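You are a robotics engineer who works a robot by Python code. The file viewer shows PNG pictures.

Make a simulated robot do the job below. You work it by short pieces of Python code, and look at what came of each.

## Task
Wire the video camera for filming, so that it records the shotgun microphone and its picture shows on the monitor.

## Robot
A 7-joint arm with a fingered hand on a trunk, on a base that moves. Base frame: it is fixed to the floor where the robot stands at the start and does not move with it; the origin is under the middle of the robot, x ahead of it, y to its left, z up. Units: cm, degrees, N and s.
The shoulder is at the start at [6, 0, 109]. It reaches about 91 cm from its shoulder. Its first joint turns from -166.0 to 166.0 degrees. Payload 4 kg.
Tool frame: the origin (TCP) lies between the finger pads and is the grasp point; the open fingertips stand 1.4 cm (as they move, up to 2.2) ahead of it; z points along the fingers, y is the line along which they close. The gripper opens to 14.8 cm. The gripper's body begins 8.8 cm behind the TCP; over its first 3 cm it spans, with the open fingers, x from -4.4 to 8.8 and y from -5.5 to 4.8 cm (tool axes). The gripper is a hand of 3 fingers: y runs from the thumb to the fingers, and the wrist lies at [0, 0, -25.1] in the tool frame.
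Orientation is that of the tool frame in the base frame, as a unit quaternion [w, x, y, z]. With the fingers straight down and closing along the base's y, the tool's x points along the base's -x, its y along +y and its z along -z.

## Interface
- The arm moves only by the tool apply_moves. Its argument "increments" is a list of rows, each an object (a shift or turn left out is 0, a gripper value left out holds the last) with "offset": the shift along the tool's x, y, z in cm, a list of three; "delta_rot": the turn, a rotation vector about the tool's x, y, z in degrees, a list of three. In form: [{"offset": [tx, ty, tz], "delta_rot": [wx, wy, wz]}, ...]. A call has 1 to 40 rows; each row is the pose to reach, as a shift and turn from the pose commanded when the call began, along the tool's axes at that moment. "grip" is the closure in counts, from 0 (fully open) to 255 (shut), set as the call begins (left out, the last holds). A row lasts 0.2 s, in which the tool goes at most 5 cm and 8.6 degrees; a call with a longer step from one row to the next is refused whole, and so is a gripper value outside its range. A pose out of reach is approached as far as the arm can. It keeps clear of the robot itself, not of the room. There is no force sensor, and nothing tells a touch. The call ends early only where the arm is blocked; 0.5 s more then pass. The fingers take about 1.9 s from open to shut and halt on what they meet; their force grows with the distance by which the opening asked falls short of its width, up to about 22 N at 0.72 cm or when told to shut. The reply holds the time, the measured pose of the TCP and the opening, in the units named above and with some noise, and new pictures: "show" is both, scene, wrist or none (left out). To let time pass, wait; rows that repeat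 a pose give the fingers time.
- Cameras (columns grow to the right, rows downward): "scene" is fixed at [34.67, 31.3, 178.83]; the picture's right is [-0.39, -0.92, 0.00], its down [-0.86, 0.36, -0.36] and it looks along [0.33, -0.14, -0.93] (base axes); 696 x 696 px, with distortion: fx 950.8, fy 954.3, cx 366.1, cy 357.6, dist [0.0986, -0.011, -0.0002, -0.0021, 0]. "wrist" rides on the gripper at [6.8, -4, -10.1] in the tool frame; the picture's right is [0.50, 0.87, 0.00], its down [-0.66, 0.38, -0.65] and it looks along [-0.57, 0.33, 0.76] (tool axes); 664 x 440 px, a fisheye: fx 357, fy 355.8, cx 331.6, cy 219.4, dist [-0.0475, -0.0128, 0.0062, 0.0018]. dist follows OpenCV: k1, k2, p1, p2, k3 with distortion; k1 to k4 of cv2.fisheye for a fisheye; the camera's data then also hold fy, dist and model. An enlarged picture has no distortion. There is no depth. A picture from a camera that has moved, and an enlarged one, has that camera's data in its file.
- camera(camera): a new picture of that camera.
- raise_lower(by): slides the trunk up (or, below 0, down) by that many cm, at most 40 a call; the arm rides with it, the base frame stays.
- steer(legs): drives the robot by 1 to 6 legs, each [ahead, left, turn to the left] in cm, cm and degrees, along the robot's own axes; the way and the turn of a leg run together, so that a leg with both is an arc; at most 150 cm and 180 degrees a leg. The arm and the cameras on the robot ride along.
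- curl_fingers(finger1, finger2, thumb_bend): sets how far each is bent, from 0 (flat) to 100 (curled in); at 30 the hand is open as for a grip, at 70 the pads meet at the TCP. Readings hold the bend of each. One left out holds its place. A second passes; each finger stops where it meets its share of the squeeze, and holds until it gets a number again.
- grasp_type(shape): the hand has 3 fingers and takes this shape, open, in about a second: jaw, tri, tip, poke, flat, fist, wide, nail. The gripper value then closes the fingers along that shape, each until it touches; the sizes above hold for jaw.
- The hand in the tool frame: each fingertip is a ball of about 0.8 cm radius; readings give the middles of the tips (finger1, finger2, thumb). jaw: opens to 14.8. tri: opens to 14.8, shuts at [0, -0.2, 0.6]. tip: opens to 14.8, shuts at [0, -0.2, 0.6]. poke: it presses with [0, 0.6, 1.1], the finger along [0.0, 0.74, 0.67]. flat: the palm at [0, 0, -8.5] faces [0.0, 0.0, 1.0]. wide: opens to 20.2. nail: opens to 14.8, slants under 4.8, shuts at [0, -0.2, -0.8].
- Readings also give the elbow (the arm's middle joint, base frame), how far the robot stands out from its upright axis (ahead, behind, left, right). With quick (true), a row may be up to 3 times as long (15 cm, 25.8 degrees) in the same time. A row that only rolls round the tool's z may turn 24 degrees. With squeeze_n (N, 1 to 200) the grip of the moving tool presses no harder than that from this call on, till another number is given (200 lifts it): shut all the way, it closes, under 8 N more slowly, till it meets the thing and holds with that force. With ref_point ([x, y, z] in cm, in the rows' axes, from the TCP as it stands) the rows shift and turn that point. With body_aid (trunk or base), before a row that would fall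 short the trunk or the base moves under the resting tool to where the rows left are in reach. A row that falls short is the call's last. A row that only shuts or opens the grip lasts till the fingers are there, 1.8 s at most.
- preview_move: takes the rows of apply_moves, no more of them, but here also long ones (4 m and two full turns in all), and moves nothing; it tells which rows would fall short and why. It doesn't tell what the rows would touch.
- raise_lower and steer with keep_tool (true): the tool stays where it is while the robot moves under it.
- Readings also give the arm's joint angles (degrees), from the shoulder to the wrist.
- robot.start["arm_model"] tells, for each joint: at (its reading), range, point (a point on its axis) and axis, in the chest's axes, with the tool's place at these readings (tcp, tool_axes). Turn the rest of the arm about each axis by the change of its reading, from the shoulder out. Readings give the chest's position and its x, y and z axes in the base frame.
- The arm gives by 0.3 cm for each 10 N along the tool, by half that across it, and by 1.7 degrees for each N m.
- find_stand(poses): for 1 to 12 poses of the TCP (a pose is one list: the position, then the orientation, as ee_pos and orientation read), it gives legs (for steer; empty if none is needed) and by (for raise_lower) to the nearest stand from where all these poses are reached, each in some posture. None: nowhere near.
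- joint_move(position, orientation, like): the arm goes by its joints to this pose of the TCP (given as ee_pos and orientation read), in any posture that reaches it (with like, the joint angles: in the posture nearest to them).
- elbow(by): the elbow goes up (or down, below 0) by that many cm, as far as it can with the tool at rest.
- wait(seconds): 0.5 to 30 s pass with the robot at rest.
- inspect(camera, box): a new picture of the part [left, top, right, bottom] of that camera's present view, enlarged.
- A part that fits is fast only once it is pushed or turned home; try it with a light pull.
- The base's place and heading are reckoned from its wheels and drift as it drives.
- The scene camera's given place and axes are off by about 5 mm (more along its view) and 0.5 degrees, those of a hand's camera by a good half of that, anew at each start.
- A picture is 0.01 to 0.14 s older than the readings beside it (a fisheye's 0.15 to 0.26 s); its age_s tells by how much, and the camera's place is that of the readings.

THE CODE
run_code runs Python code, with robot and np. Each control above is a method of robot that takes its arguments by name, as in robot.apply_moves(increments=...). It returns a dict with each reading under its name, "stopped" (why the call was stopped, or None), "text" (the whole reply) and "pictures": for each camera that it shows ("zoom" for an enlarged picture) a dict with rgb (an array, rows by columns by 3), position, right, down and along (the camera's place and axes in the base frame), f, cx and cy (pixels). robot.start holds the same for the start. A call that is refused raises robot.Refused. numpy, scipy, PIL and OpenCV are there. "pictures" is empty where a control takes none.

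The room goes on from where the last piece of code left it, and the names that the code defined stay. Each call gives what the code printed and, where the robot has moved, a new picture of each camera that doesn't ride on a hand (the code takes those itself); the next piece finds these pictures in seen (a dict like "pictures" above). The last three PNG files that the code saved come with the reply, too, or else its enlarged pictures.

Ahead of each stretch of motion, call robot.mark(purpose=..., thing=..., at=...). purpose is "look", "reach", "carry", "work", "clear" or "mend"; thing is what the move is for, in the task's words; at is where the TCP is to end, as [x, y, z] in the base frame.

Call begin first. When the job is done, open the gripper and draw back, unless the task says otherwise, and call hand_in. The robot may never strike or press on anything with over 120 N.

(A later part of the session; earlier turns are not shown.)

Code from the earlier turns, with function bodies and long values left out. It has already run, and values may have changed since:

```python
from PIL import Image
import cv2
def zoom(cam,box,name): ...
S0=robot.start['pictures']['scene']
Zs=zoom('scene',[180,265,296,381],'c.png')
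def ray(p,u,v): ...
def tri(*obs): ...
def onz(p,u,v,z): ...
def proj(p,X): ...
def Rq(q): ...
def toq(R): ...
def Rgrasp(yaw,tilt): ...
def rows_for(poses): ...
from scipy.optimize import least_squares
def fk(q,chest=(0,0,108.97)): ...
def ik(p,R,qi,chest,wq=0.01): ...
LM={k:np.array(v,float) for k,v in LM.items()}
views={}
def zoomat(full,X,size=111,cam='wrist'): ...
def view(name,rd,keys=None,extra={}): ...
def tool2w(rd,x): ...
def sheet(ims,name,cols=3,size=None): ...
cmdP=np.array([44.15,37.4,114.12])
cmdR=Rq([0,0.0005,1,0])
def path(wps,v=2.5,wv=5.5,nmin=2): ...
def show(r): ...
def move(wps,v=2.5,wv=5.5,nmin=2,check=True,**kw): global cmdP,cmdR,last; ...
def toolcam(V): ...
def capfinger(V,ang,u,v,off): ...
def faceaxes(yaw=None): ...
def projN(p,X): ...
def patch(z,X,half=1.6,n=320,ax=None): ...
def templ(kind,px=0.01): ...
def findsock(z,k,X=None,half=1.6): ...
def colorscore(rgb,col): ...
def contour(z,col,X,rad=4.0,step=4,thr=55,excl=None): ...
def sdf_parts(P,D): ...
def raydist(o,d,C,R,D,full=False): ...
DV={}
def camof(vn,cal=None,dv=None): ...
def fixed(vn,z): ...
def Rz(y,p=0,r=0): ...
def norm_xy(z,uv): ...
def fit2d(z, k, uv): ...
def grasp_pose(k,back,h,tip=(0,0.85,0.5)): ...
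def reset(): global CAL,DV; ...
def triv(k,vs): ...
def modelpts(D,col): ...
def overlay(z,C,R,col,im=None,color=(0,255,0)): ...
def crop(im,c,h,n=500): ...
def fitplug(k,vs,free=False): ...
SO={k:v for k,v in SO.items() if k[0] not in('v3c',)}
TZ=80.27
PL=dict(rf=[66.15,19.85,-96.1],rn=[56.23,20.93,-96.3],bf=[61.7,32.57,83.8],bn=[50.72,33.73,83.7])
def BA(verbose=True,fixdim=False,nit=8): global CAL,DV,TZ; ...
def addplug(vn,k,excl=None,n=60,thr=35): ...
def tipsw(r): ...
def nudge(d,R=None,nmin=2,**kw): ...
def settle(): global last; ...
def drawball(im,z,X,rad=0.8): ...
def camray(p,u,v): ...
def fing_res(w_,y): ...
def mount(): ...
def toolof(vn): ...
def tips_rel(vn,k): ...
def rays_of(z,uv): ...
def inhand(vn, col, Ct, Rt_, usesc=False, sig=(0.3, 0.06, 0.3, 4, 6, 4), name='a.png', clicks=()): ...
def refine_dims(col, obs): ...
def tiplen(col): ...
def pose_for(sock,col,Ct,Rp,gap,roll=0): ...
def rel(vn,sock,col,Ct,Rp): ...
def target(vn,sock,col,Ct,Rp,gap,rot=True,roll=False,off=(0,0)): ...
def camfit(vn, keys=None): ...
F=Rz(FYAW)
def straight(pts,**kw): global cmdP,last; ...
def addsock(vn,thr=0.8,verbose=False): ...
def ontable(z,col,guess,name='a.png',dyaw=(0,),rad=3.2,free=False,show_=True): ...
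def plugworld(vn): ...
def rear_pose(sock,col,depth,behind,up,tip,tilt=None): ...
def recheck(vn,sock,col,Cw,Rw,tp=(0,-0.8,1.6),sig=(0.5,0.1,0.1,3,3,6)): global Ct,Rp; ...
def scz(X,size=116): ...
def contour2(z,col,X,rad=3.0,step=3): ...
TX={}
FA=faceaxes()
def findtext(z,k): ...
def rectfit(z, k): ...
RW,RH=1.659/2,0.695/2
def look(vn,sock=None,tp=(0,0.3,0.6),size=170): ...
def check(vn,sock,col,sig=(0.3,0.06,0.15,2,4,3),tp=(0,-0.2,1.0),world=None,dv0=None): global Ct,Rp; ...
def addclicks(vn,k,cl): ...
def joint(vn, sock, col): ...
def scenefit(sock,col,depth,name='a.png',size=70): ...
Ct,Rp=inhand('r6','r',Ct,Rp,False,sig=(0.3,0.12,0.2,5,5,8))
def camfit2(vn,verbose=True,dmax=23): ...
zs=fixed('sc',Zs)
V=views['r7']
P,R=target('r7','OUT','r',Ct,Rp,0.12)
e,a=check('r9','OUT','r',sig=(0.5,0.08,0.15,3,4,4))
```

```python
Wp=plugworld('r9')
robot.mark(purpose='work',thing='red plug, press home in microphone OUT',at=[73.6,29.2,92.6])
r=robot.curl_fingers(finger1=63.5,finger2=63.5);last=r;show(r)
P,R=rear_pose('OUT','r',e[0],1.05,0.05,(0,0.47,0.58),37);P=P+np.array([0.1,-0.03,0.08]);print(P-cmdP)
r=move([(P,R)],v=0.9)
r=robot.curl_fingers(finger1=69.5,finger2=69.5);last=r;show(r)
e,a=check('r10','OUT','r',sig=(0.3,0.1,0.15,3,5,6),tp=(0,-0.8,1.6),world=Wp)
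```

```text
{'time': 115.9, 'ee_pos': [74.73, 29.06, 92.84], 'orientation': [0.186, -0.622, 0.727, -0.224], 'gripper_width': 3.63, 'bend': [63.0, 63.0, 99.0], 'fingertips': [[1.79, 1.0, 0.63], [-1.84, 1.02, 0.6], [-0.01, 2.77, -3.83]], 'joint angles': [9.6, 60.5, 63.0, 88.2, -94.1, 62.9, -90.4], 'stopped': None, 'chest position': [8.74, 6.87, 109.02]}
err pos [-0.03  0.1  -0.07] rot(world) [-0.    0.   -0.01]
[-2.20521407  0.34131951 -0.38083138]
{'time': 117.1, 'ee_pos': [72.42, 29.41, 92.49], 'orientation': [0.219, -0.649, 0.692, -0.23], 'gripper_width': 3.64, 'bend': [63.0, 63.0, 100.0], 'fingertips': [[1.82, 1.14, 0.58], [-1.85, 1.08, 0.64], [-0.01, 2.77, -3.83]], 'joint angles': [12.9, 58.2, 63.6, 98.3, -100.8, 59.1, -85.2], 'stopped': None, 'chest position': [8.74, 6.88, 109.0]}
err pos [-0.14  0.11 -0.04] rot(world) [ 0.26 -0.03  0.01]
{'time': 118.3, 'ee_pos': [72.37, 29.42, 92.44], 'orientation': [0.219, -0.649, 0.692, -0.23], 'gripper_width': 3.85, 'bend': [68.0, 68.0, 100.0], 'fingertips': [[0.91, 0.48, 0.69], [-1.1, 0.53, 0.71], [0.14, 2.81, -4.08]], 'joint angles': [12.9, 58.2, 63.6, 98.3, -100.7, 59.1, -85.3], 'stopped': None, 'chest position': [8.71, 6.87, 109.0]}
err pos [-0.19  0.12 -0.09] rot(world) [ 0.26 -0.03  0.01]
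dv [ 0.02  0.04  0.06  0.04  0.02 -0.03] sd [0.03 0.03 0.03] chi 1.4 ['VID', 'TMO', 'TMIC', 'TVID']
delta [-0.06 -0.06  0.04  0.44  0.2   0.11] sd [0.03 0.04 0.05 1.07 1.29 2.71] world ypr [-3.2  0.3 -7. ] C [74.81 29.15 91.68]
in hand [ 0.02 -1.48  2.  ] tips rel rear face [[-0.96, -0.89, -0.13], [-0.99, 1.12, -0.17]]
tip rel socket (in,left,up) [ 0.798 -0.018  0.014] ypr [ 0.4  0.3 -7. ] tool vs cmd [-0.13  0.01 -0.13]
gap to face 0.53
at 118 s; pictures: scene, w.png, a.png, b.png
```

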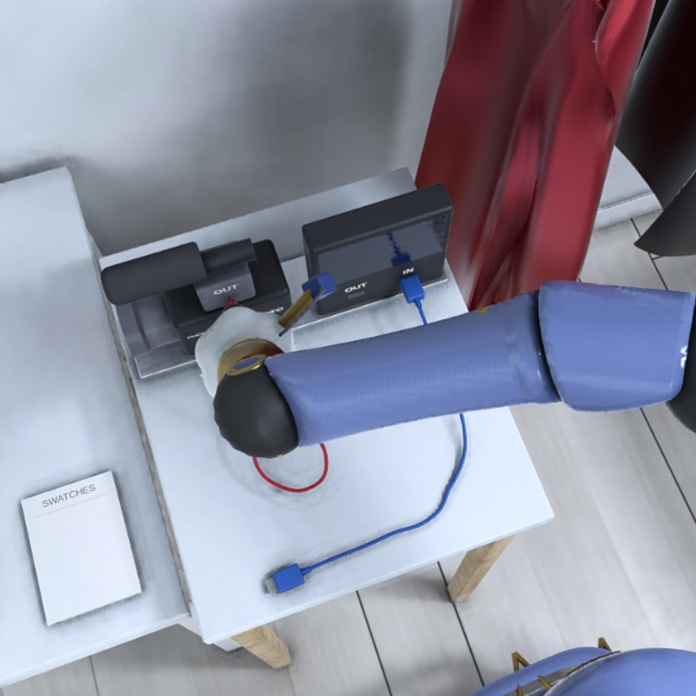

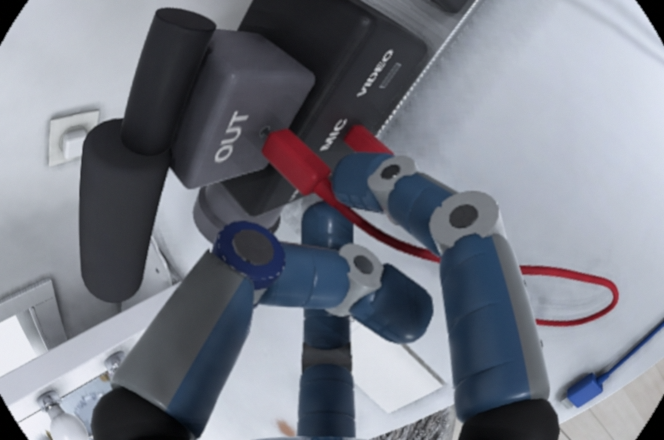

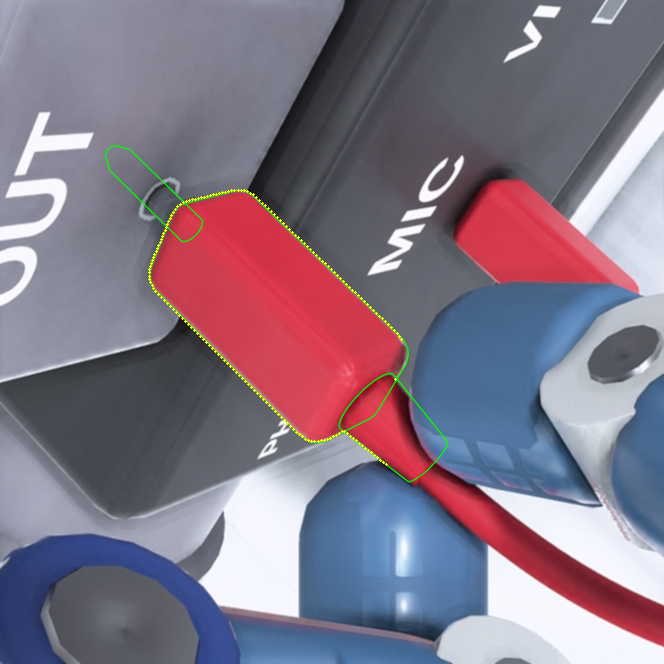

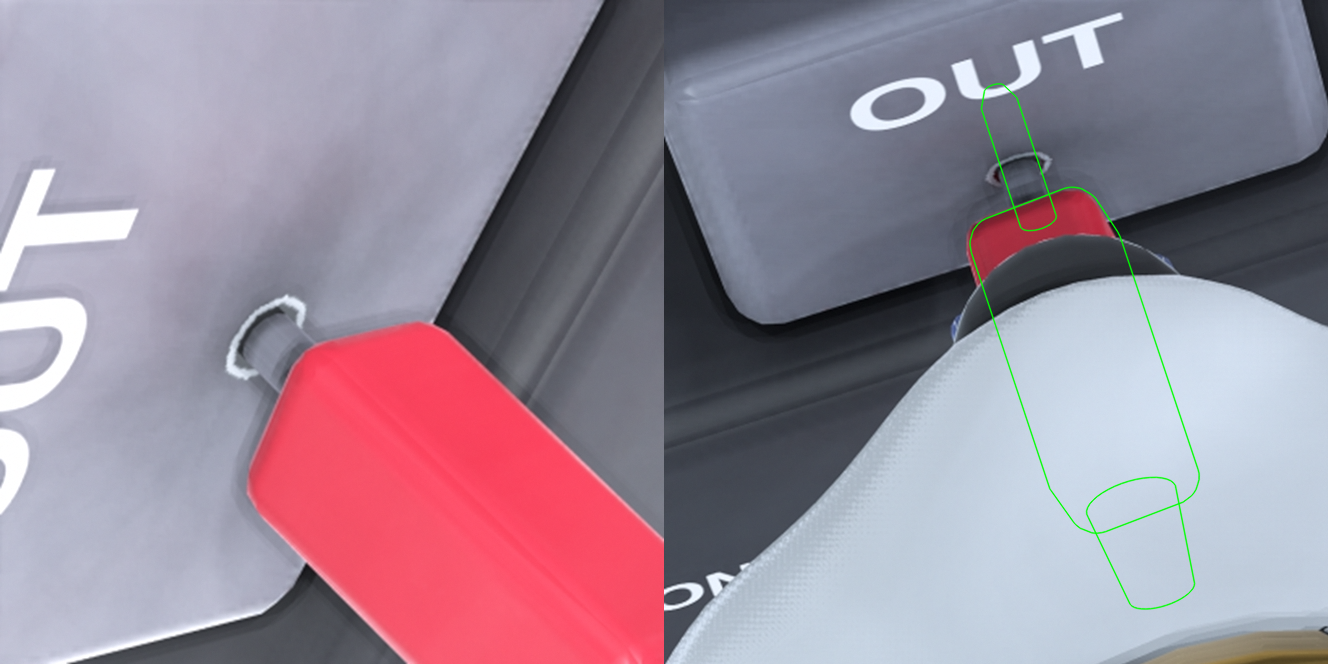

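```python
Wp=plugworld('r10')
r=robot.curl_fingers(finger1=70,finger2=70);last=r;show(r)
straight([(0.15,-0.1,0.08),(0.4,-0.12,0.1),(0.7,-0.15,0.1),(1.0,-0.18,0.1),(1.25,-0.22,0.1),(1.45,-0.25,0.1),(1.6,-0.27,0.1)])
settle();e,a=check('r11','OUT','r',sig=(0.4,0.1,0.1,3,3,6),tp=(0,-0.6,1.4),world=(Wp[0]+F@[0.35,0,0],Wp[1]))
```

```text
{'time': 119.2, 'ee_pos': [72.34, 29.43, 92.45], 'orientation': [0.217, -0.649, 0.692, -0.229], 'gripper_width': 3.68, 'bend': [69.0, 69.0, 100.0], 'fingertips': [[0.81, 0.45, 0.72], [-0.8, 0.39, 0.63], [-0.04, 2.81, -3.79]], 'joint angles': [12.9, 58.2, 63.6, 98.3, -100.6, 59.2, -85.3], 'stopped': None, 'chest position': [8.71, 6.87, 109.0]}
err pos [-0.22  0.13 -0.08] rot(world) [ 0.19  0.2  -0.01]
{'time': 121.1, 'ee_pos': [73.46, 29.2, 92.45], 'orientation': [0.216, -0.65, 0.692, -0.227], 'gripper_width': 3.66, 'bend': [68.0, 68.0, 100.0], 'fingertips': [[0.87, 0.33, 0.71], [-0.87, 0.51, 0.71], [-0.04, 2.81, -3.79]], 'joint angles': [12.7, 59.0, 63.1, 95.5, -99.4, 58.4, -88.1], 'stopped': None, 'chest position': [8.72, 6.94, 108.9]}
err pos [-0.68  0.27 -0.18] rot(world) [0.25 0.46 0.09]
{'time': 121.6, 'ee_pos': [73.38, 29.14, 92.51], 'orientation': [0.216, -0.65, 0.692, -0.228], 'gripper_width': 3.93, 'bend': [69.0, 69.0, 100.0], 'fingertips': [[0.9, 0.23, 0.67], [-0.95, 0.4, 0.75], [0.02, 2.75, -4.13]], 'joint angles': [12.7, 59.0, 63.1, 95.6, -99.4, 58.4, -88.0], 'stopped': None, 'chest position': [8.7, 6.94, 108.9]}
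err pos [-0.76  0.21 -0.12] rot(world) [0.17 0.38 0.06]
dv [-0.   -0.02  0.01  0.02  0.03 -0.02] sd [0.03 0.04 0.03] chi 1.8 ['VID', 'TMO', 'TVID']
delta [ 0.18 -0.03  0.04  0.37  0.49  1.21] sd [0.04 0.05 0.06 1.33 1.62 2.83] world ypr [-2.9  0.8 -5.8] C [75.34 29.1  91.72]
in hand [-0.03 -1.19  1.64] tips rel rear face [[-0.33, -0.93, -0.06], [-0.42, 0.92, -0.22]]
tip rel socket (in,left,up) [ 1.333 -0.022  0.03 ] ypr [ 0.7  0.8 -5.8] tool vs cmd [-0.73  0.25 -0.29]
gap to face -0.0
at 122 s; pictures: scene, w.png, a.png, b.png
```

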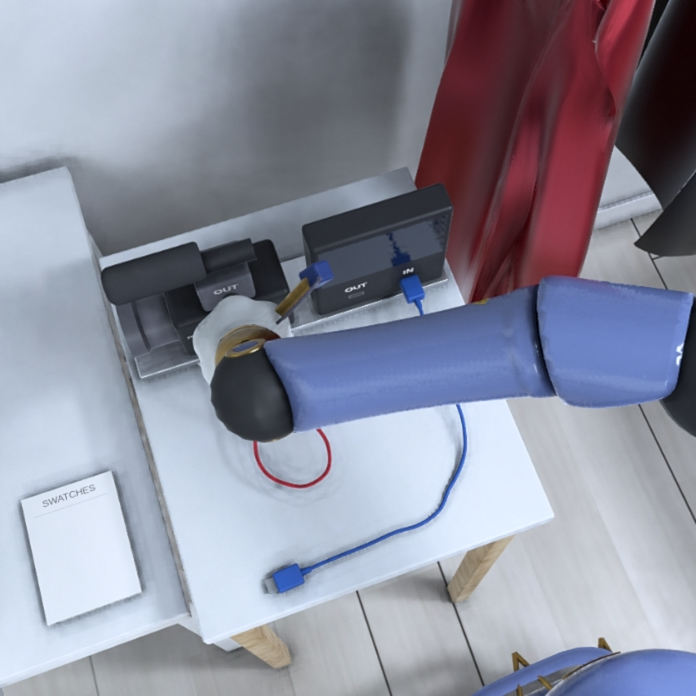

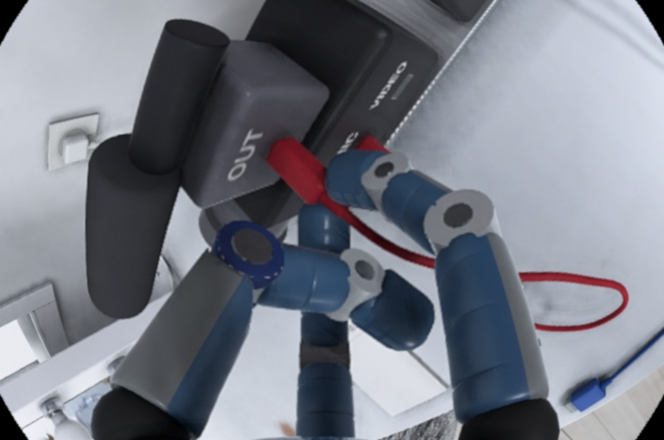

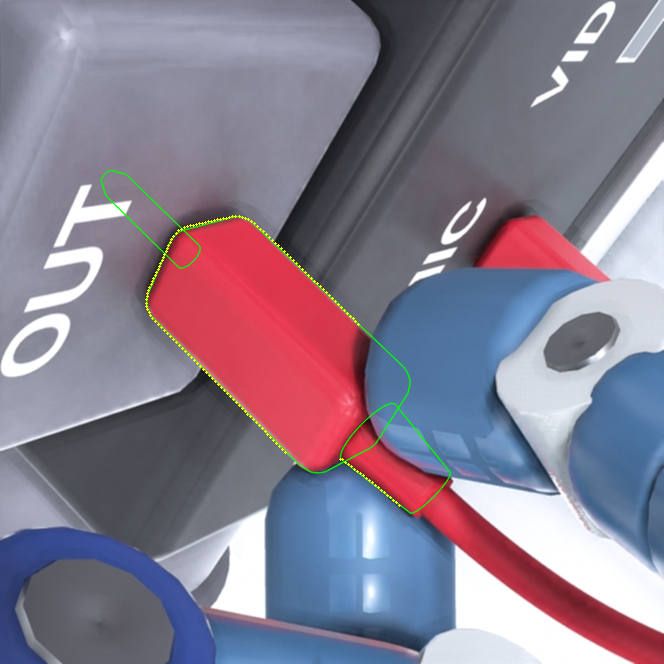

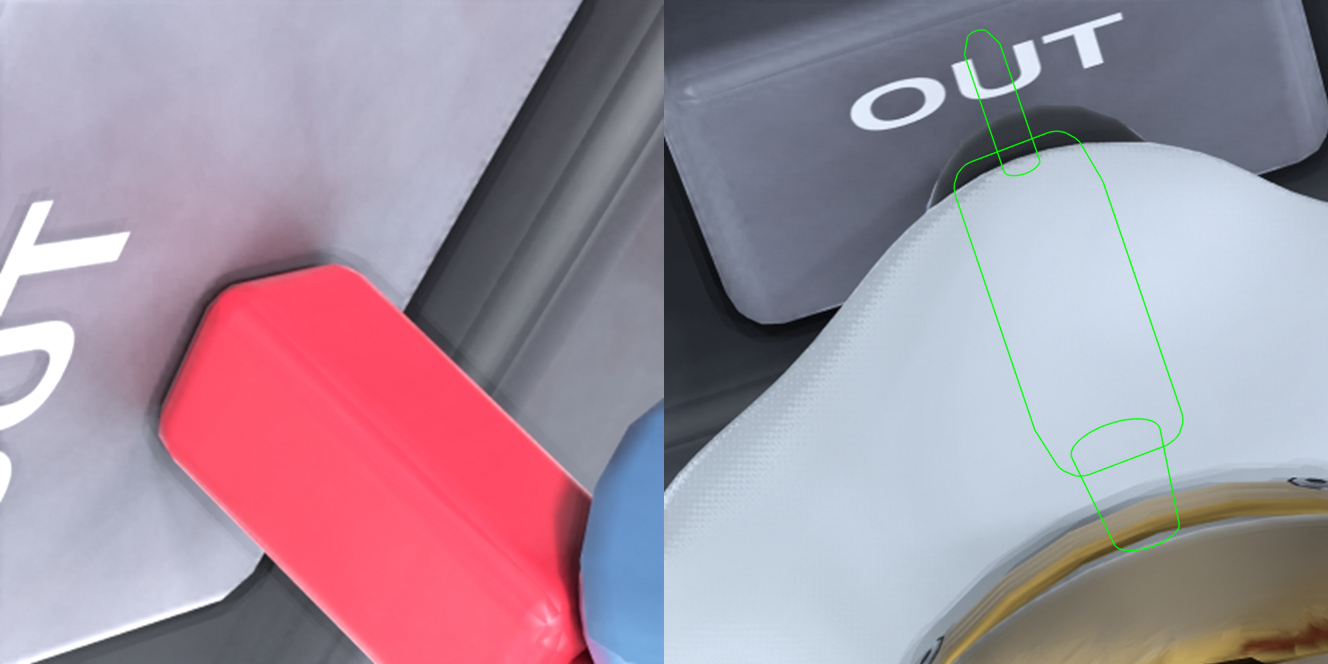

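```python
robot.mark(purpose='clear',thing='red plug in microphone OUT',at=[float(v) for v in cmdP+F@[-1.3,0.2,0]])
straight([(-0.45,0.08,0),(-0.9,0.16,0),(-1.3,0.2,0)])
r=robot.curl_fingers(finger1=61.5,finger2=61.5);last=r;show(r)
check('r12','OUT','r',sig=(0.3,0.1,0.1,3,3,6),tp=(0,-0.8,1.6),world=plugworld('r11'))
g=onz(fixed('sc',S0),288,578,TZ+0.6);zb=scz(g,116);x=ontable(zb,'b',[g[0],g[1],90],'c.png',dyaw=(0,-10,10));PL['bn']=x[:3];LM['bn']=np.array([x[0],x[1],TZ+.6])
```

```text
{'time': 122.6, 'ee_pos': [72.95, 29.25, 92.67], 'orientation': [0.22, -0.648, 0.692, -0.23], 'gripper_width': 3.84, 'bend': [70.0, 70.0, 100.0], 'fingertips': [[0.66, 0.53, 0.57], [-0.67, 0.27, 0.56], [0.02, 2.75, -4.13]], 'joint angles': [12.8, 57.9, 63.2, 97.4, -100.0, 58.5, -86.1], 'stopped': None, 'chest position': [8.73, 6.74, 108.95]}
err pos [0.1  0.04 0.04] rot(world) [ 0.36 -0.14 -0.04]
{'time': 124.0, 'ee_pos': [72.75, 29.27, 92.62], 'orientation': [0.219, -0.649, 0.692, -0.229], 'gripper_width': 3.78, 'bend': [61.0, 61.0, 100.0], 'fingertips': [[2.09, 1.14, 0.56], [-2.05, 1.23, 0.58], [-0.01, 2.77, -3.98]], 'joint angles': [12.7, 57.9, 63.1, 97.5, -100.0, 58.5, -86.0], 'stopped': None, 'chest position': [8.71, 6.75, 108.93]}
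err pos [-0.1   0.06 -0.01] rot(world) [0.34 0.04 0.04]
dv [-0.02  0.03 -0.02 -0.03 -0.03 -0.01] sd [0.03 0.03 0.03] chi 1.8 ['VID', 'TMO', 'TMIC', 'TVID']
delta [-0.04 -0.01 -0.08  0.95 -0.81 -0.79] sd [0.03 0.04 0.05 0.9  1.17 2.29] world ypr [-1.9  0.1 -6.6] C [75.3  29.08 91.64]
in hand [-0.04 -1.45  2.21] tips rel rear face [[-1.67, -2.13, -0.24], [-1.73, 2.01, -0.3]]
tip rel socket (in,left,up) [ 1.296  0.007 -0.015] ypr [ 1.7  0.1 -6.6] tool vs cmd [-0.03 -0.02 -0.09]
gap to face 0.03
x,y,yaw,dz,pitch,roll [50.44 33.65 90.29 -0.    0.02 -0.04] n 141 / 167
at 124 s; pictures: scene, a.png, b.png, c.png
```

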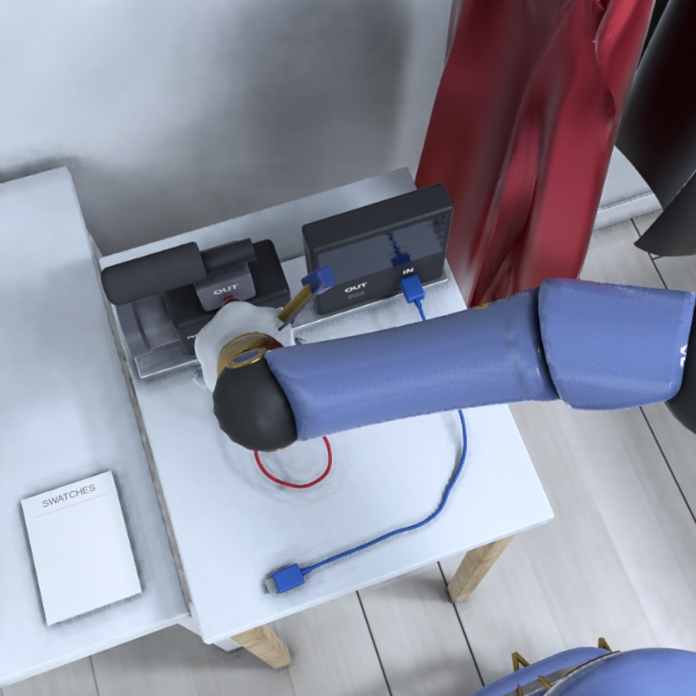

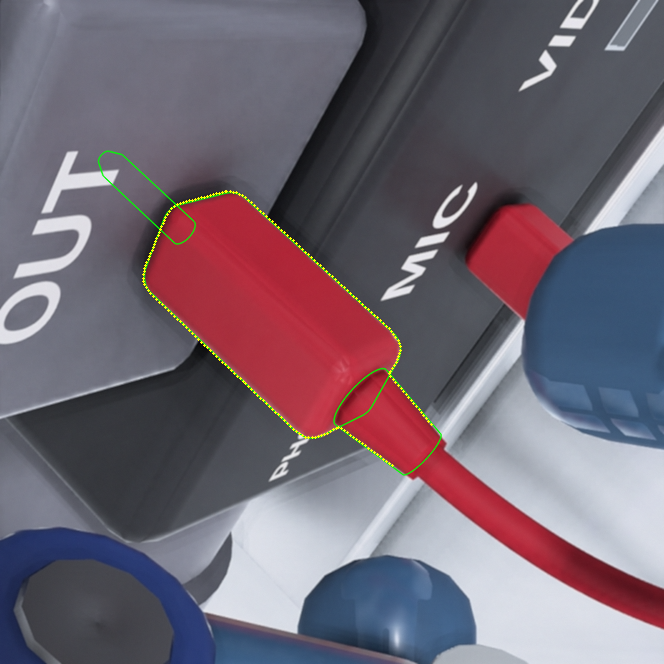

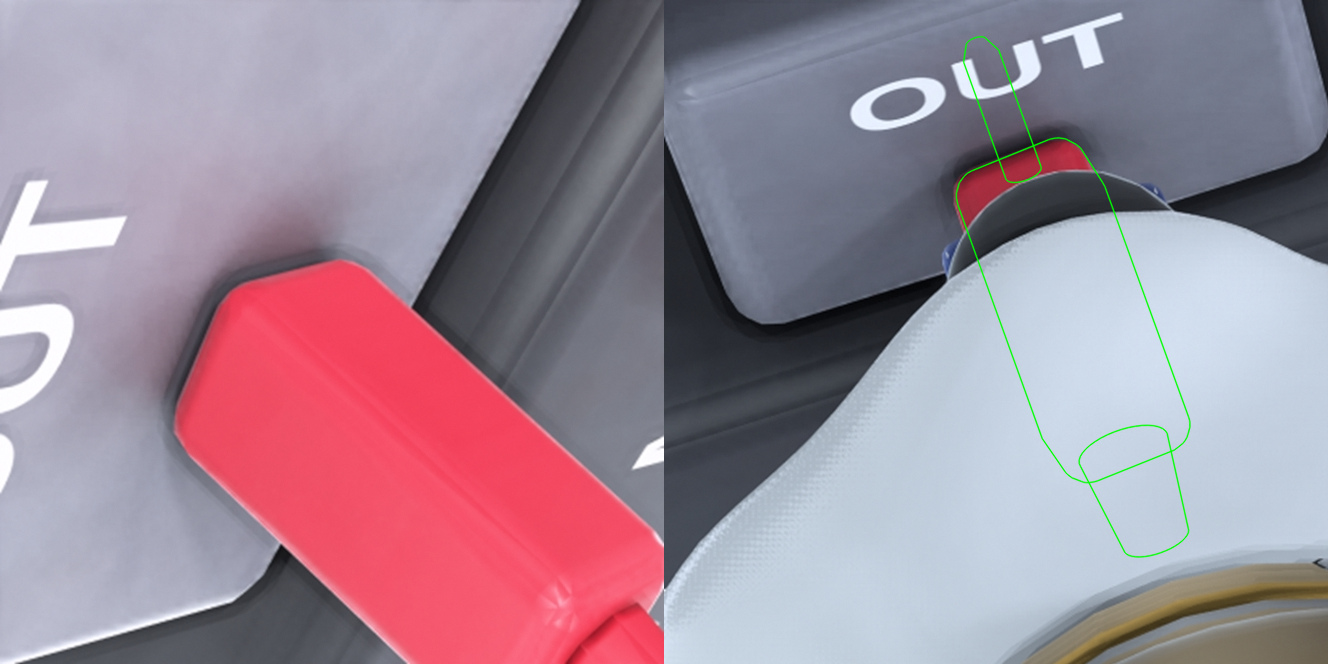

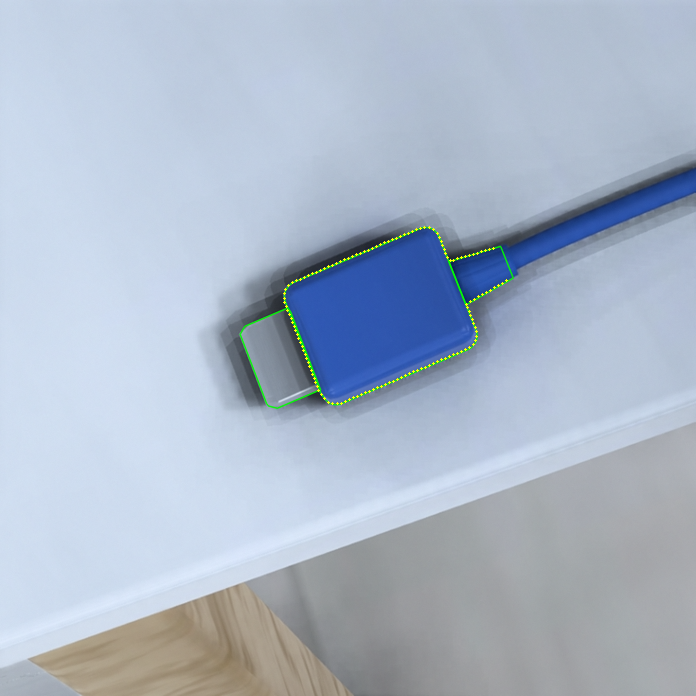

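```python
TILT=39
P,R=grasp_pose('bn',0.75,0.80+1.3,tip=(0,1.18,0.57));P=P+np.array([0.05,-0.05,0.08])
robot.mark(purpose='reach',thing='free blue video cable plug',at=[float(v) for v in P-[0,0,1.35]])
wps=[(cmdP+F@np.array([-1.6,0,3.0]),Rgrasp(0,37)),(np.array([60,31.5,95]),Rgrasp(45,38)),(P+[0.8,-0.2,3.8],Rgrasp(84,39)),(P,R)]
r=move(wps)
if r is not None:
    settle()
    V=look('n1',tp=(0,1,1.5))
    x=ontable(fixed('n1',V['z']['t']),'b',PL['bn'],'a.png',free=True);PL['n1']=x[:3];print(tips_rel('n1','n1').round(2),toolof('n1')[0]-cmdP)
```

```text
{'time': 129.7, 'ee_pos': [50.47, 33.59, 83.22], 'orientation': [-0.334, 0.943, 0.0, -0.002], 'gripper_width': 3.68, 'bend': [61.0, 61.0, 100.0], 'fingertips': [[2.09, 1.14, 0.56], [-2.05, 1.23, 0.58], [0.02, 2.8, -3.98]], 'joint angles': [11.2, 45.5, 32.7, 123.1, -117.0, -17.4, -139.6], 'stopped': None, 'chest position': [8.76, 6.77, 109.03]}
err pos [-0.02  0.18 -0.13] rot(world) [ 0.01  0.22 -0.21]
{'time': 130.2, 'ee_pos': [50.47, 33.61, 83.24], 'orientation': [-0.334, 0.943, 0.0, -0.002], 'gripper_width': 3.67, 'bend': [61.0, 61.0, 100.0], 'fingertips': [[2.09, 1.14, 0.56], [-2.05, 1.23, 0.58], [0.02, 2.8, -3.98]], 'joint angles': [11.2, 45.5, 32.7, 123.1, -116.9, -17.4, -139.5], 'stopped': None, 'chest position': [8.76, 6.78, 109.03]}
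err pos [-0.02  0.2  -0.11] rot(world) [ 0.01  0.22 -0.21]
x,y,yaw,dz,pitch,roll [50.6  33.74 90.54 -0.03  0.21 -0.44] n 138 / 177
[[-0.73 -2.08  2.05]
 [-0.75  2.06  1.99]
 [-4.85  0.02  4.54]] [ 0.10866068  0.15338087 -0.15812419]
at 130 s; pictures: scene, w.png, a.png
```

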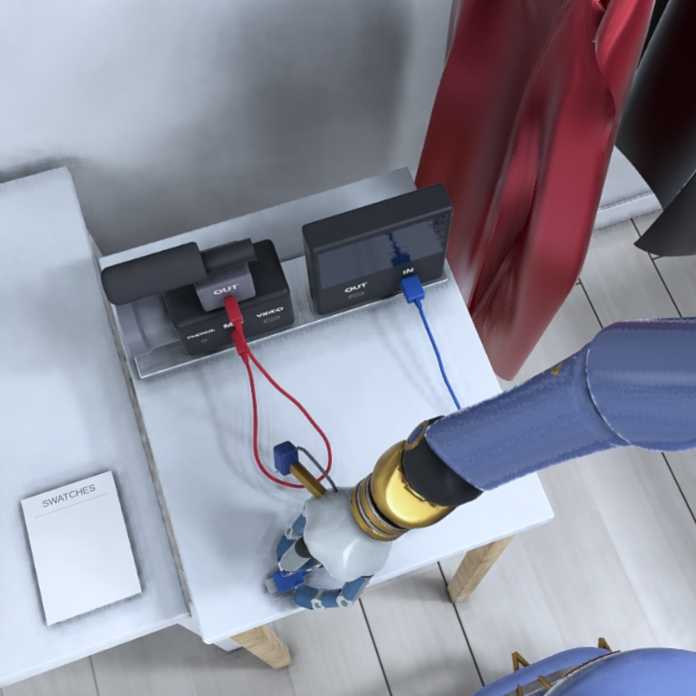

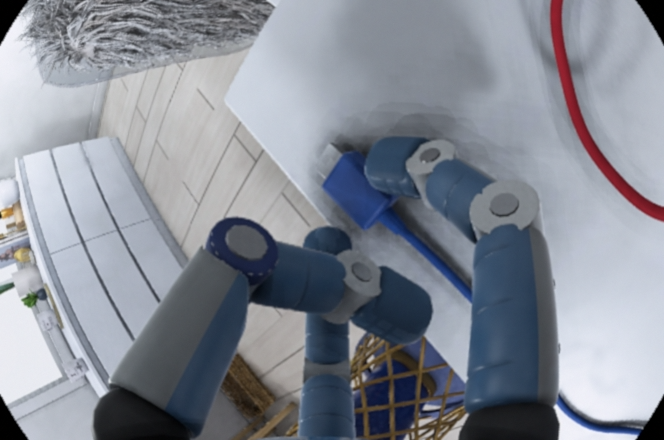

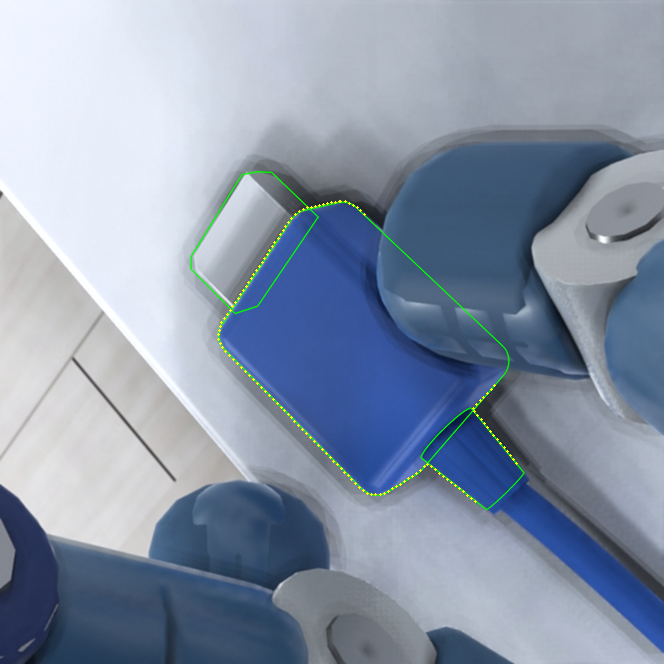

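```python
z0=last['ee_pos'][2]-cmdP[2]
r=move([(cmdP+[0,0.03,-1.42],cmdR)],v=0.5)
print('rise of z error',r['ee_pos'][2]-cmdP[2]-z0)
if r['ee_pos'][2]-cmdP[2]-z0>0.12:
    r=robot.curl_fingers(finger1=72,finger2=72);last=r;show(r)
V=look('n2',tp=(0,0.3,1.0),size=170)
x=ontable(fixed('n2',V['z']['t']),'b',PL['n1'],'a.png',free=True);PL['n2']=x[:3];print(tips_rel('n2','n2').round(2))
```

```text
{'time': 131.4, 'ee_pos': [50.26, 33.55, 82.05], 'orientation': [-0.334, 0.943, 0.0, -0.002], 'gripper_width': 3.69, 'bend': [62.0, 62.0, 100.0], 'fingertips': [[2.25, 1.1, 0.5], [-1.96, 1.04, 0.53], [0.02, 2.8, -3.98]], 'joint angles': [12.1, 48.3, 33.7, 122.6, -116.1, -15.5, -142.0], 'stopped': None, 'chest position': [8.75, 6.76, 109.04]}
err pos [-0.23  0.11  0.12] rot(world) [ 0.01  0.22 -0.21]
rise of z error 0.23000000000000398
{'time': 132.7, 'ee_pos': [50.29, 33.5, 82.15], 'orientation': [-0.334, 0.943, 0.0, -0.002], 'gripper_width': 3.68, 'bend': [63.0, 63.0, 99.0], 'fingertips': [[1.82, 0.96, 0.67], [-1.7, 0.88, 0.66], [0.02, 2.8, -3.98]], 'joint angles': [12.1, 48.1, 33.7, 122.7, -116.1, -15.6, -142.0], 'stopped': None, 'chest position': [8.73, 6.74, 109.03]}
err pos [-0.2   0.06  0.22] rot(world) [ 0.01  0.22 -0.21]
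x,y,yaw,dz,pitch,roll [50.56 33.78 90.3   0.19  0.78  0.2 ] n 121 / 163
[[-0.66 -1.77  1.13]
 [-0.58  1.75  1.19]
 [-5.    0.05  3.59]]
at 133 s; pictures: scene, w.png, a.png
```

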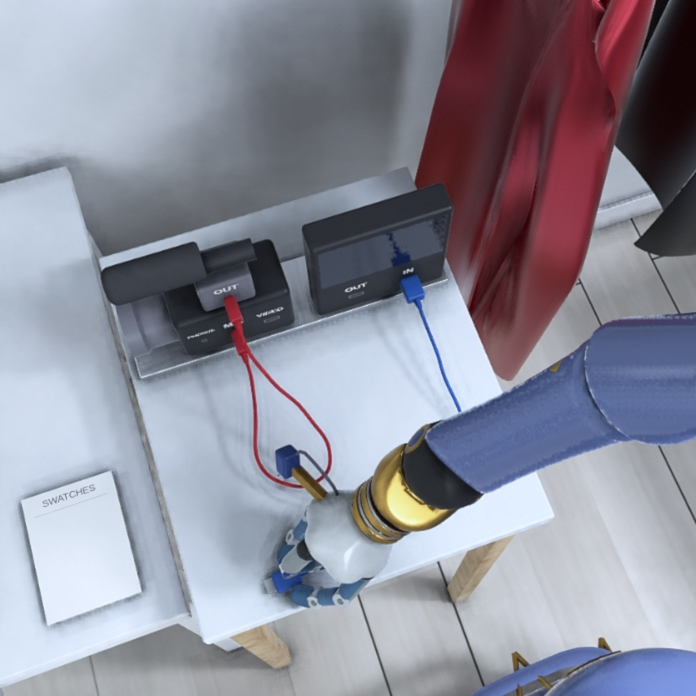

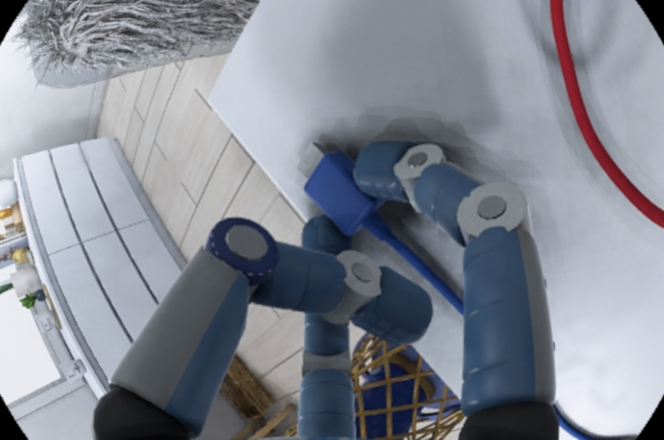

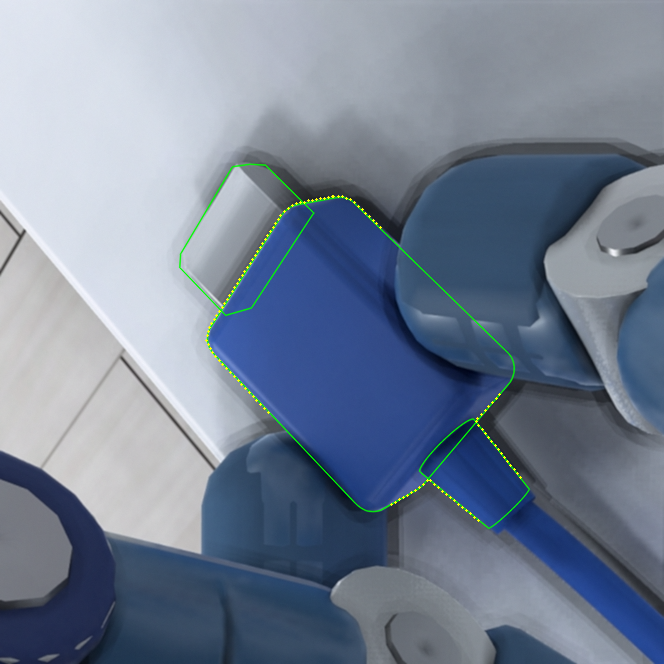

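```python
r=robot.curl_fingers(finger1=90,finger2=90);last=r;show(r)
V=look('n3',tp=(0,0.3,1.0),size=170)
x=ontable(fixed('n3',V['z']['t']),'b',PL['n2'],'a.png',free=True);PL['n3']=x[:3];print(tips_rel('n3','n3').round(2))
# red loop: scene rays against wrist rays of the view at OUT
from scipy.spatial import cKDTree
sc=fixed('sc',robot.camera(camera='scene')['pictures']['scene']);wv_=fixed('r12',views['r12']['full'])
def redmask(im): a=im.astype(float);return (a[...,0]-a[...,1]>45)
dm=cv2.distanceTransform((~redmask(wv_['rgb'])).astype(np.uint8),cv2.DIST_L2,3)
for u,v in [(243,345),(255,362),(275,385),(298,406),(318,430),(328,452),(325,473),(300,486),(272,478),(257,455),(255,420),(252,385)]:
    zs_=np.arange(80.2,92,0.2);Xs=[onz(sc,u,v,z_) for z_ in zs_];ds=[]
    for X in Xs:
        a_,b_=proj(wv_,X);ds.append(dm[int(np.clip(b_,0,439)),int(np.clip(a_,0,663))])
    ok=[Xs[i].round(1).tolist() for i in range(len(ds)) if ds[i]<0.5];print((u,v),ok[:1],ok[-1:])
Image.fromarray(wv_['rgb']).save('b.png');z=scz(np.array([65,28,84.]),220);Image.fromarray(z['rgb']).save('c.png')
```

```text
{'time': 133.6, 'ee_pos': [50.37, 33.58, 81.87], 'orientation': [-0.334, 0.943, 0.0, -0.002], 'gripper_width': 3.73, 'bend': [65.0, 66.0, 100.0], 'fingertips': [[1.74, 0.62, 0.57], [-1.52, 0.51, 0.64], [0.02, 2.8, -3.98]], 'joint angles': [12.1, 48.5, 33.7, 122.6, -116.1, -15.3, -142.2], 'stopped': None, 'chest position': [8.76, 6.77, 109.03]}
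err pos [-0.12  0.14 -0.06] rot(world) [ 0.01  0.22 -0.21]
x,y,yaw,dz,pitch,roll [50.62 34.06 89.43  0.04 -1.57  1.52] n 122 / 184
[[-0.71 -1.66  0.9 ]
 [-0.62  1.6   0.93]
 [-5.28 -0.    3.08]]
(243, 345) [[71.7, 29.5, 90.8]] [[71.6, 29.5, 91.2]]
(255, 362) [[69.7, 29.0, 90.4]] [[69.6, 29.0, 90.8]]
(275, 385) [] []
(298, 406) [[63.5, 26.8, 91.2]] [[63.5, 26.8, 91.2]]
(318, 430) [[62.0, 25.6, 86.2]] [[61.3, 25.7, 88.8]]
(328, 452) [[60.1, 25.3, 84.0]] [[59.6, 25.5, 86.0]]
(325, 473) [[59.1, 26.2, 80.6]] [[58.2, 26.4, 84.0]]
(300, 486) [[58.3, 29.2, 82.6]] [[58.3, 29.2, 82.6]]
(272, 478) [] []
(257, 455) [] []
(255, 420) [] []
(252, 385) [[69.8, 30.0, 84.6]] [[68.6, 30.1, 87.8]]
at 134 s; pictures: scene, a.png, b.png, c.png
```

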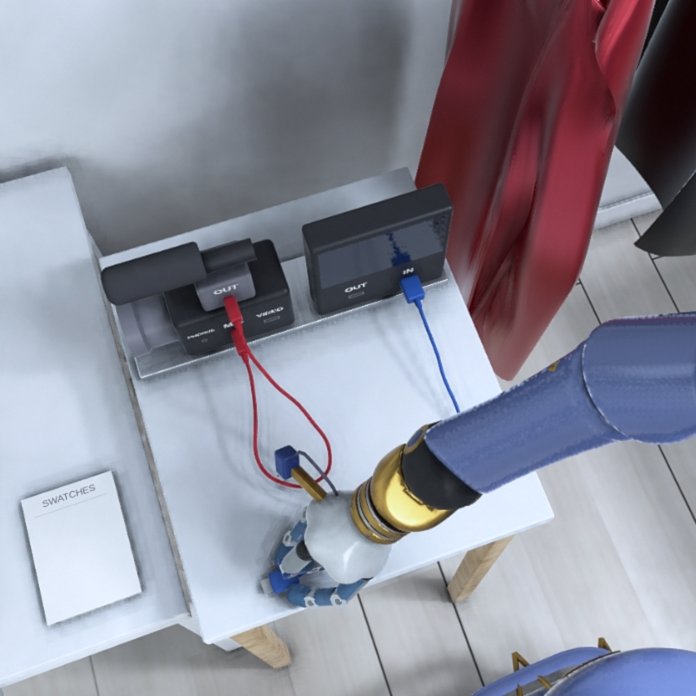

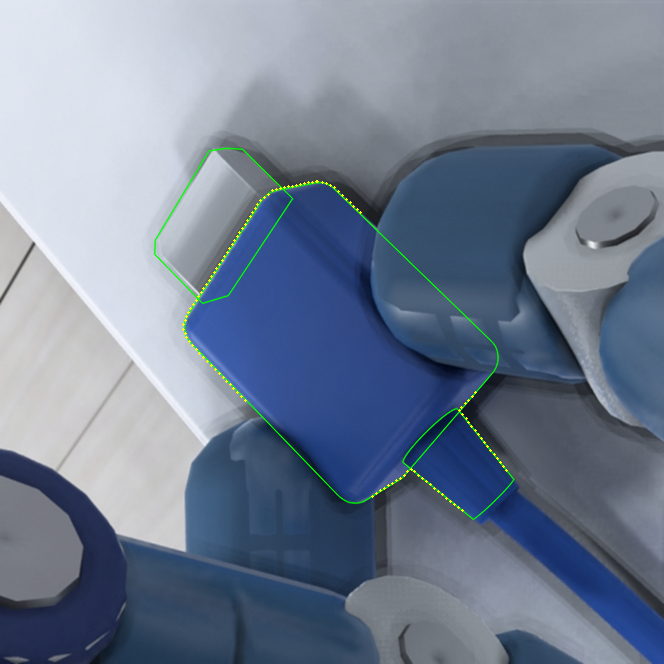

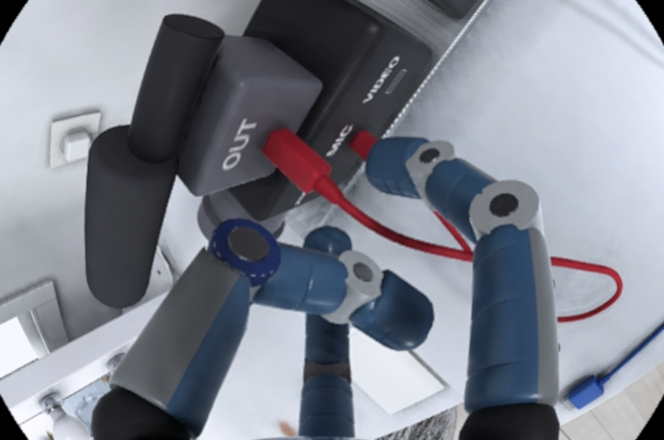

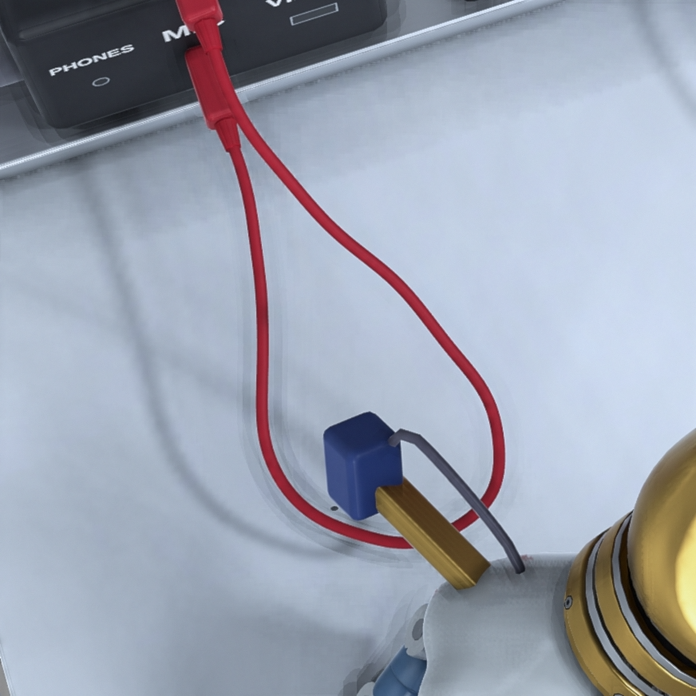

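```python
P,Rt=toolof('n3');Ct=Rt.T@(np.array([x[0],x[1],TZ+0.6+x[3]])-P);Rp=Rt.T@Rz(x[2],x[4],x[5]);print(Ct)
P,R=pose_for('VID','b',Ct,Rp,1.1,0);P=P+np.array([0.07,-0.03,0.1]);print(P)
robot.mark(purpose='carry',thing='blue video cable plug to camera VIDEO',at=[float(v) for v in P])
wps=[(np.array([50.8,32.0,85.5]),Rgrasp(85,39)),(np.array([54.5,24.0,89.5]),Rgrasp(50,39)),(np.array([61.5,19.8,89]),Rgrasp(14,38)),(np.array([68.5,19.8,87.2]),Rgrasp(-1,37.5)),(P+[-0.5,-2.2,0.4],R),(P,R)]
r=move(wps,v=2.2,wv=5.5)
if r is not None:
    settle()
    check('n4','VID','b',sig=(0.2,0.06,0.15,3,4,4))
```

```text
[0.09114302 0.21514706 1.23440455]
[72.01769779 25.80249959 85.97633436]
{'time': 139.5, 'ee_pos': [72.0, 25.75, 85.71], 'orientation': [0.211, -0.657, 0.684, -0.237], 'gripper_width': 3.72, 'bend': [65.0, 66.0, 100.0], 'fingertips': [[1.67, 0.67, 0.6], [-1.52, 0.51, 0.64], [0.02, 2.8, -3.98]], 'joint angles': [-47.9, 48.0, -29.5, 102.8, -1.2, 2.3, -143.4], 'stopped': None, 'chest position': [8.77, 6.78, 108.99]}
err pos [-0.02 -0.05 -0.27] rot(world) [-0.05  0.27  0.19]
{'time': 140.1, 'ee_pos': [71.99, 25.75, 85.72], 'orientation': [0.211, -0.657, 0.684, -0.237], 'gripper_width': 3.72, 'bend': [65.0, 66.0, 100.0], 'fingertips': [[1.67, 0.67, 0.6], [-1.52, 0.51, 0.64], [0.02, 2.8, -3.98]], 'joint angles': [-47.9, 47.9, -29.4, 102.9, -1.2, 2.2, -143.4], 'stopped': None, 'chest position': [8.77, 6.78, 108.99]}
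err pos [-0.03 -0.05 -0.26] rot(world) [-0.05  0.27  0.19]
dv [-0.04  0.08 -0.06  0.01  0.03 -0.02] sd [0.02 0.02 0.02] chi 1.5 ['VID', 'TMO', 'TMIC', 'TVID']
delta [-0.    0.02 -0.08 -0.75 -2.89  0.43] sd [0.02 0.03 0.05 0.81 1.5  2.33] world ypr [-4.1 -2.7  0.4] C [72.54 25.73 84.62]
in hand [0.07 0.27 1.29] tips rel rear face [[0.67, -1.61, 0.35], [0.77, 1.59, 0.34]]
tip rel socket (in,left,up) [-1.083  0.025 -0.043] ypr [-0.5 -2.7  0.4] tool vs cmd [-0.04  0.05 -0.17]
gap to face 1.98
at 140 s; pictures: scene, w.png, a.png, b.png
```

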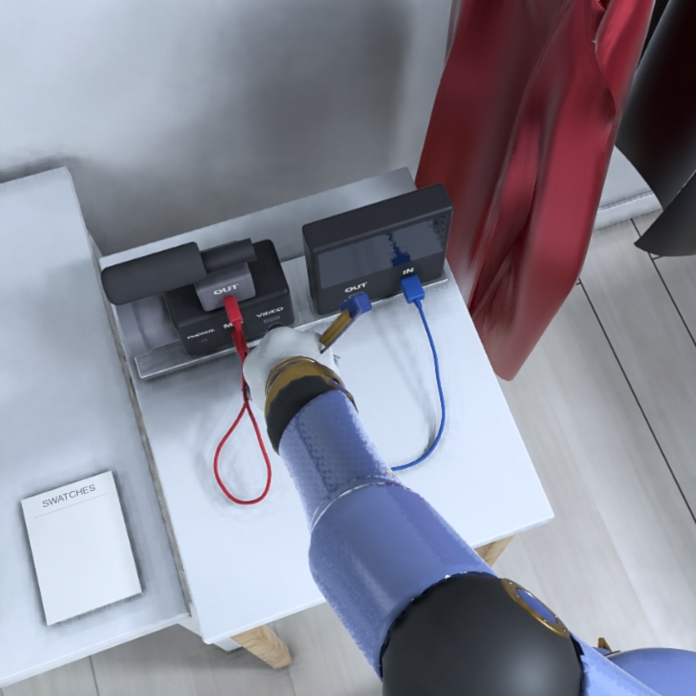

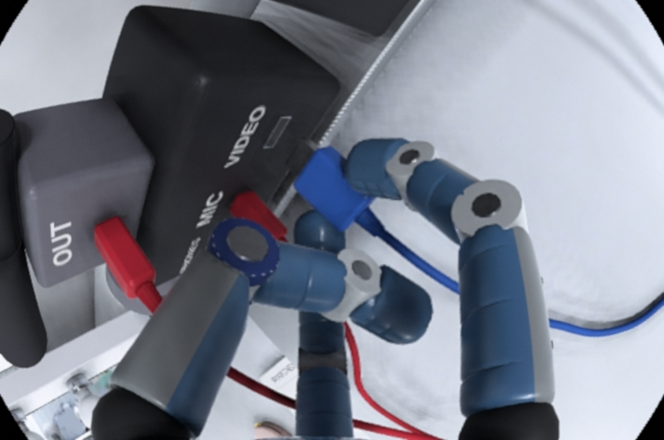

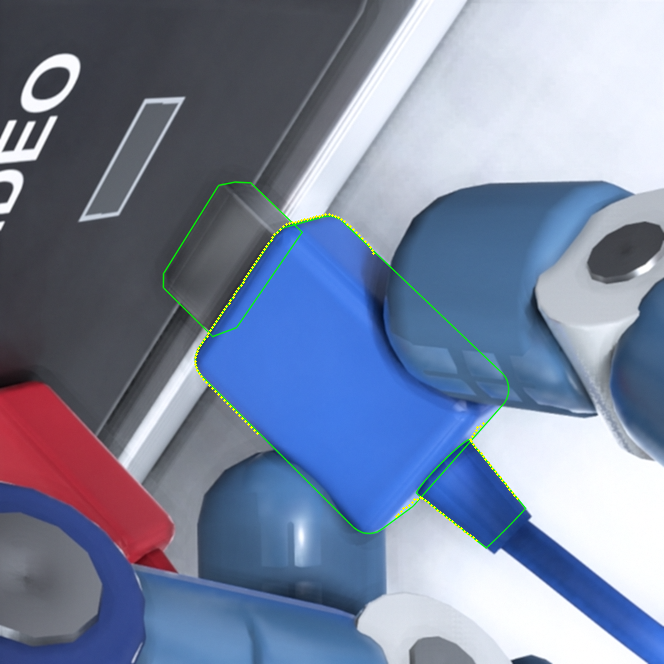

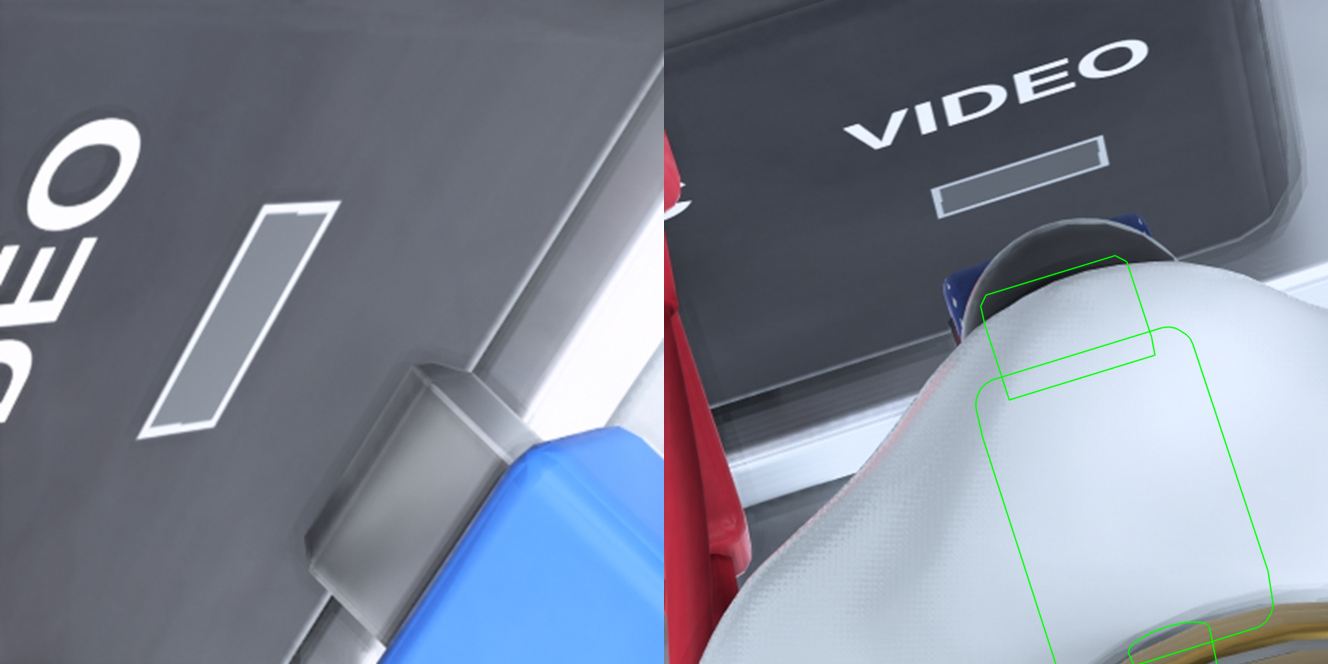

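```python
P,R=target('n4','VID','b',Ct,Rp,0.14,roll=True);print(P-cmdP)
robot.mark(purpose='work',thing='blue plug into camera VIDEO',at=[float(v) for v in P+F@[1,0,0]])
r=move([(P,R)],v=0.5)
settle();check('n5','VID','b',sig=(0.1,0.04,0.1,2,3,3))
```

```text
[ 0.99069348 -0.10454994  0.17329124]
{'time': 141.0, 'ee_pos': [73.04, 25.72, 85.97], 'orientation': [0.196, -0.663, 0.687, -0.224], 'gripper_width': 3.72, 'bend': [65.0, 66.0, 99.0], 'fingertips': [[1.67, 0.67, 0.6], [-1.52, 0.51, 0.64], [0.02, 2.8, -3.98]], 'joint angles': [-43.8, 47.7, -26.0, 98.9, -2.5, 7.2, -145.1], 'stopped': None, 'chest position': [8.76, 6.78, 108.99]}
err pos [ 0.03  0.02 -0.18] rot(world) [ 0.   -0.02 -0.17]
{'time': 141.6, 'ee_pos': [73.04, 25.7, 85.97], 'orientation': [0.197, -0.664, 0.686, -0.224], 'gripper_width': 3.72, 'bend': [65.0, 66.0, 100.0], 'fingertips': [[1.67, 0.67, 0.6], [-1.52, 0.51, 0.64], [0.02, 2.8, -3.98]], 'joint angles': [-43.8, 47.6, -26.0, 99.0, -2.5, 7.1, -145.1], 'stopped': None, 'chest position': [8.76, 6.78, 108.99]}
err pos [ 0.03  0.   -0.18] rot(world) [ 0.03 -0.09  0.01]
dv [-0.08  0.09 -0.09 -0.01 -0.    0.02] sd [0.03 0.03 0.03] chi 1.1 ['TMO', 'TVID']
delta [-0.    0.01 -0.02 -0.36 -0.98 -0.35] sd [0.02 0.02 0.04 0.68 1.27 2.11] world ypr [-4.2 -1.1 -0.4] C [73.44 25.6  84.81]
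in hand [0.06 0.28 1.31] tips rel rear face [[0.7, -1.62, 0.41], [0.79, 1.58, 0.37]]
tip rel socket (in,left,up) [-0.173 -0.051  0.091] ypr [-0.6 -1.1 -0.4] tool vs cmd [-0.07  0.02 -0.11]
gap to face 1.07
at 142 s; pictures: scene, w.png, a.png, b.png
```

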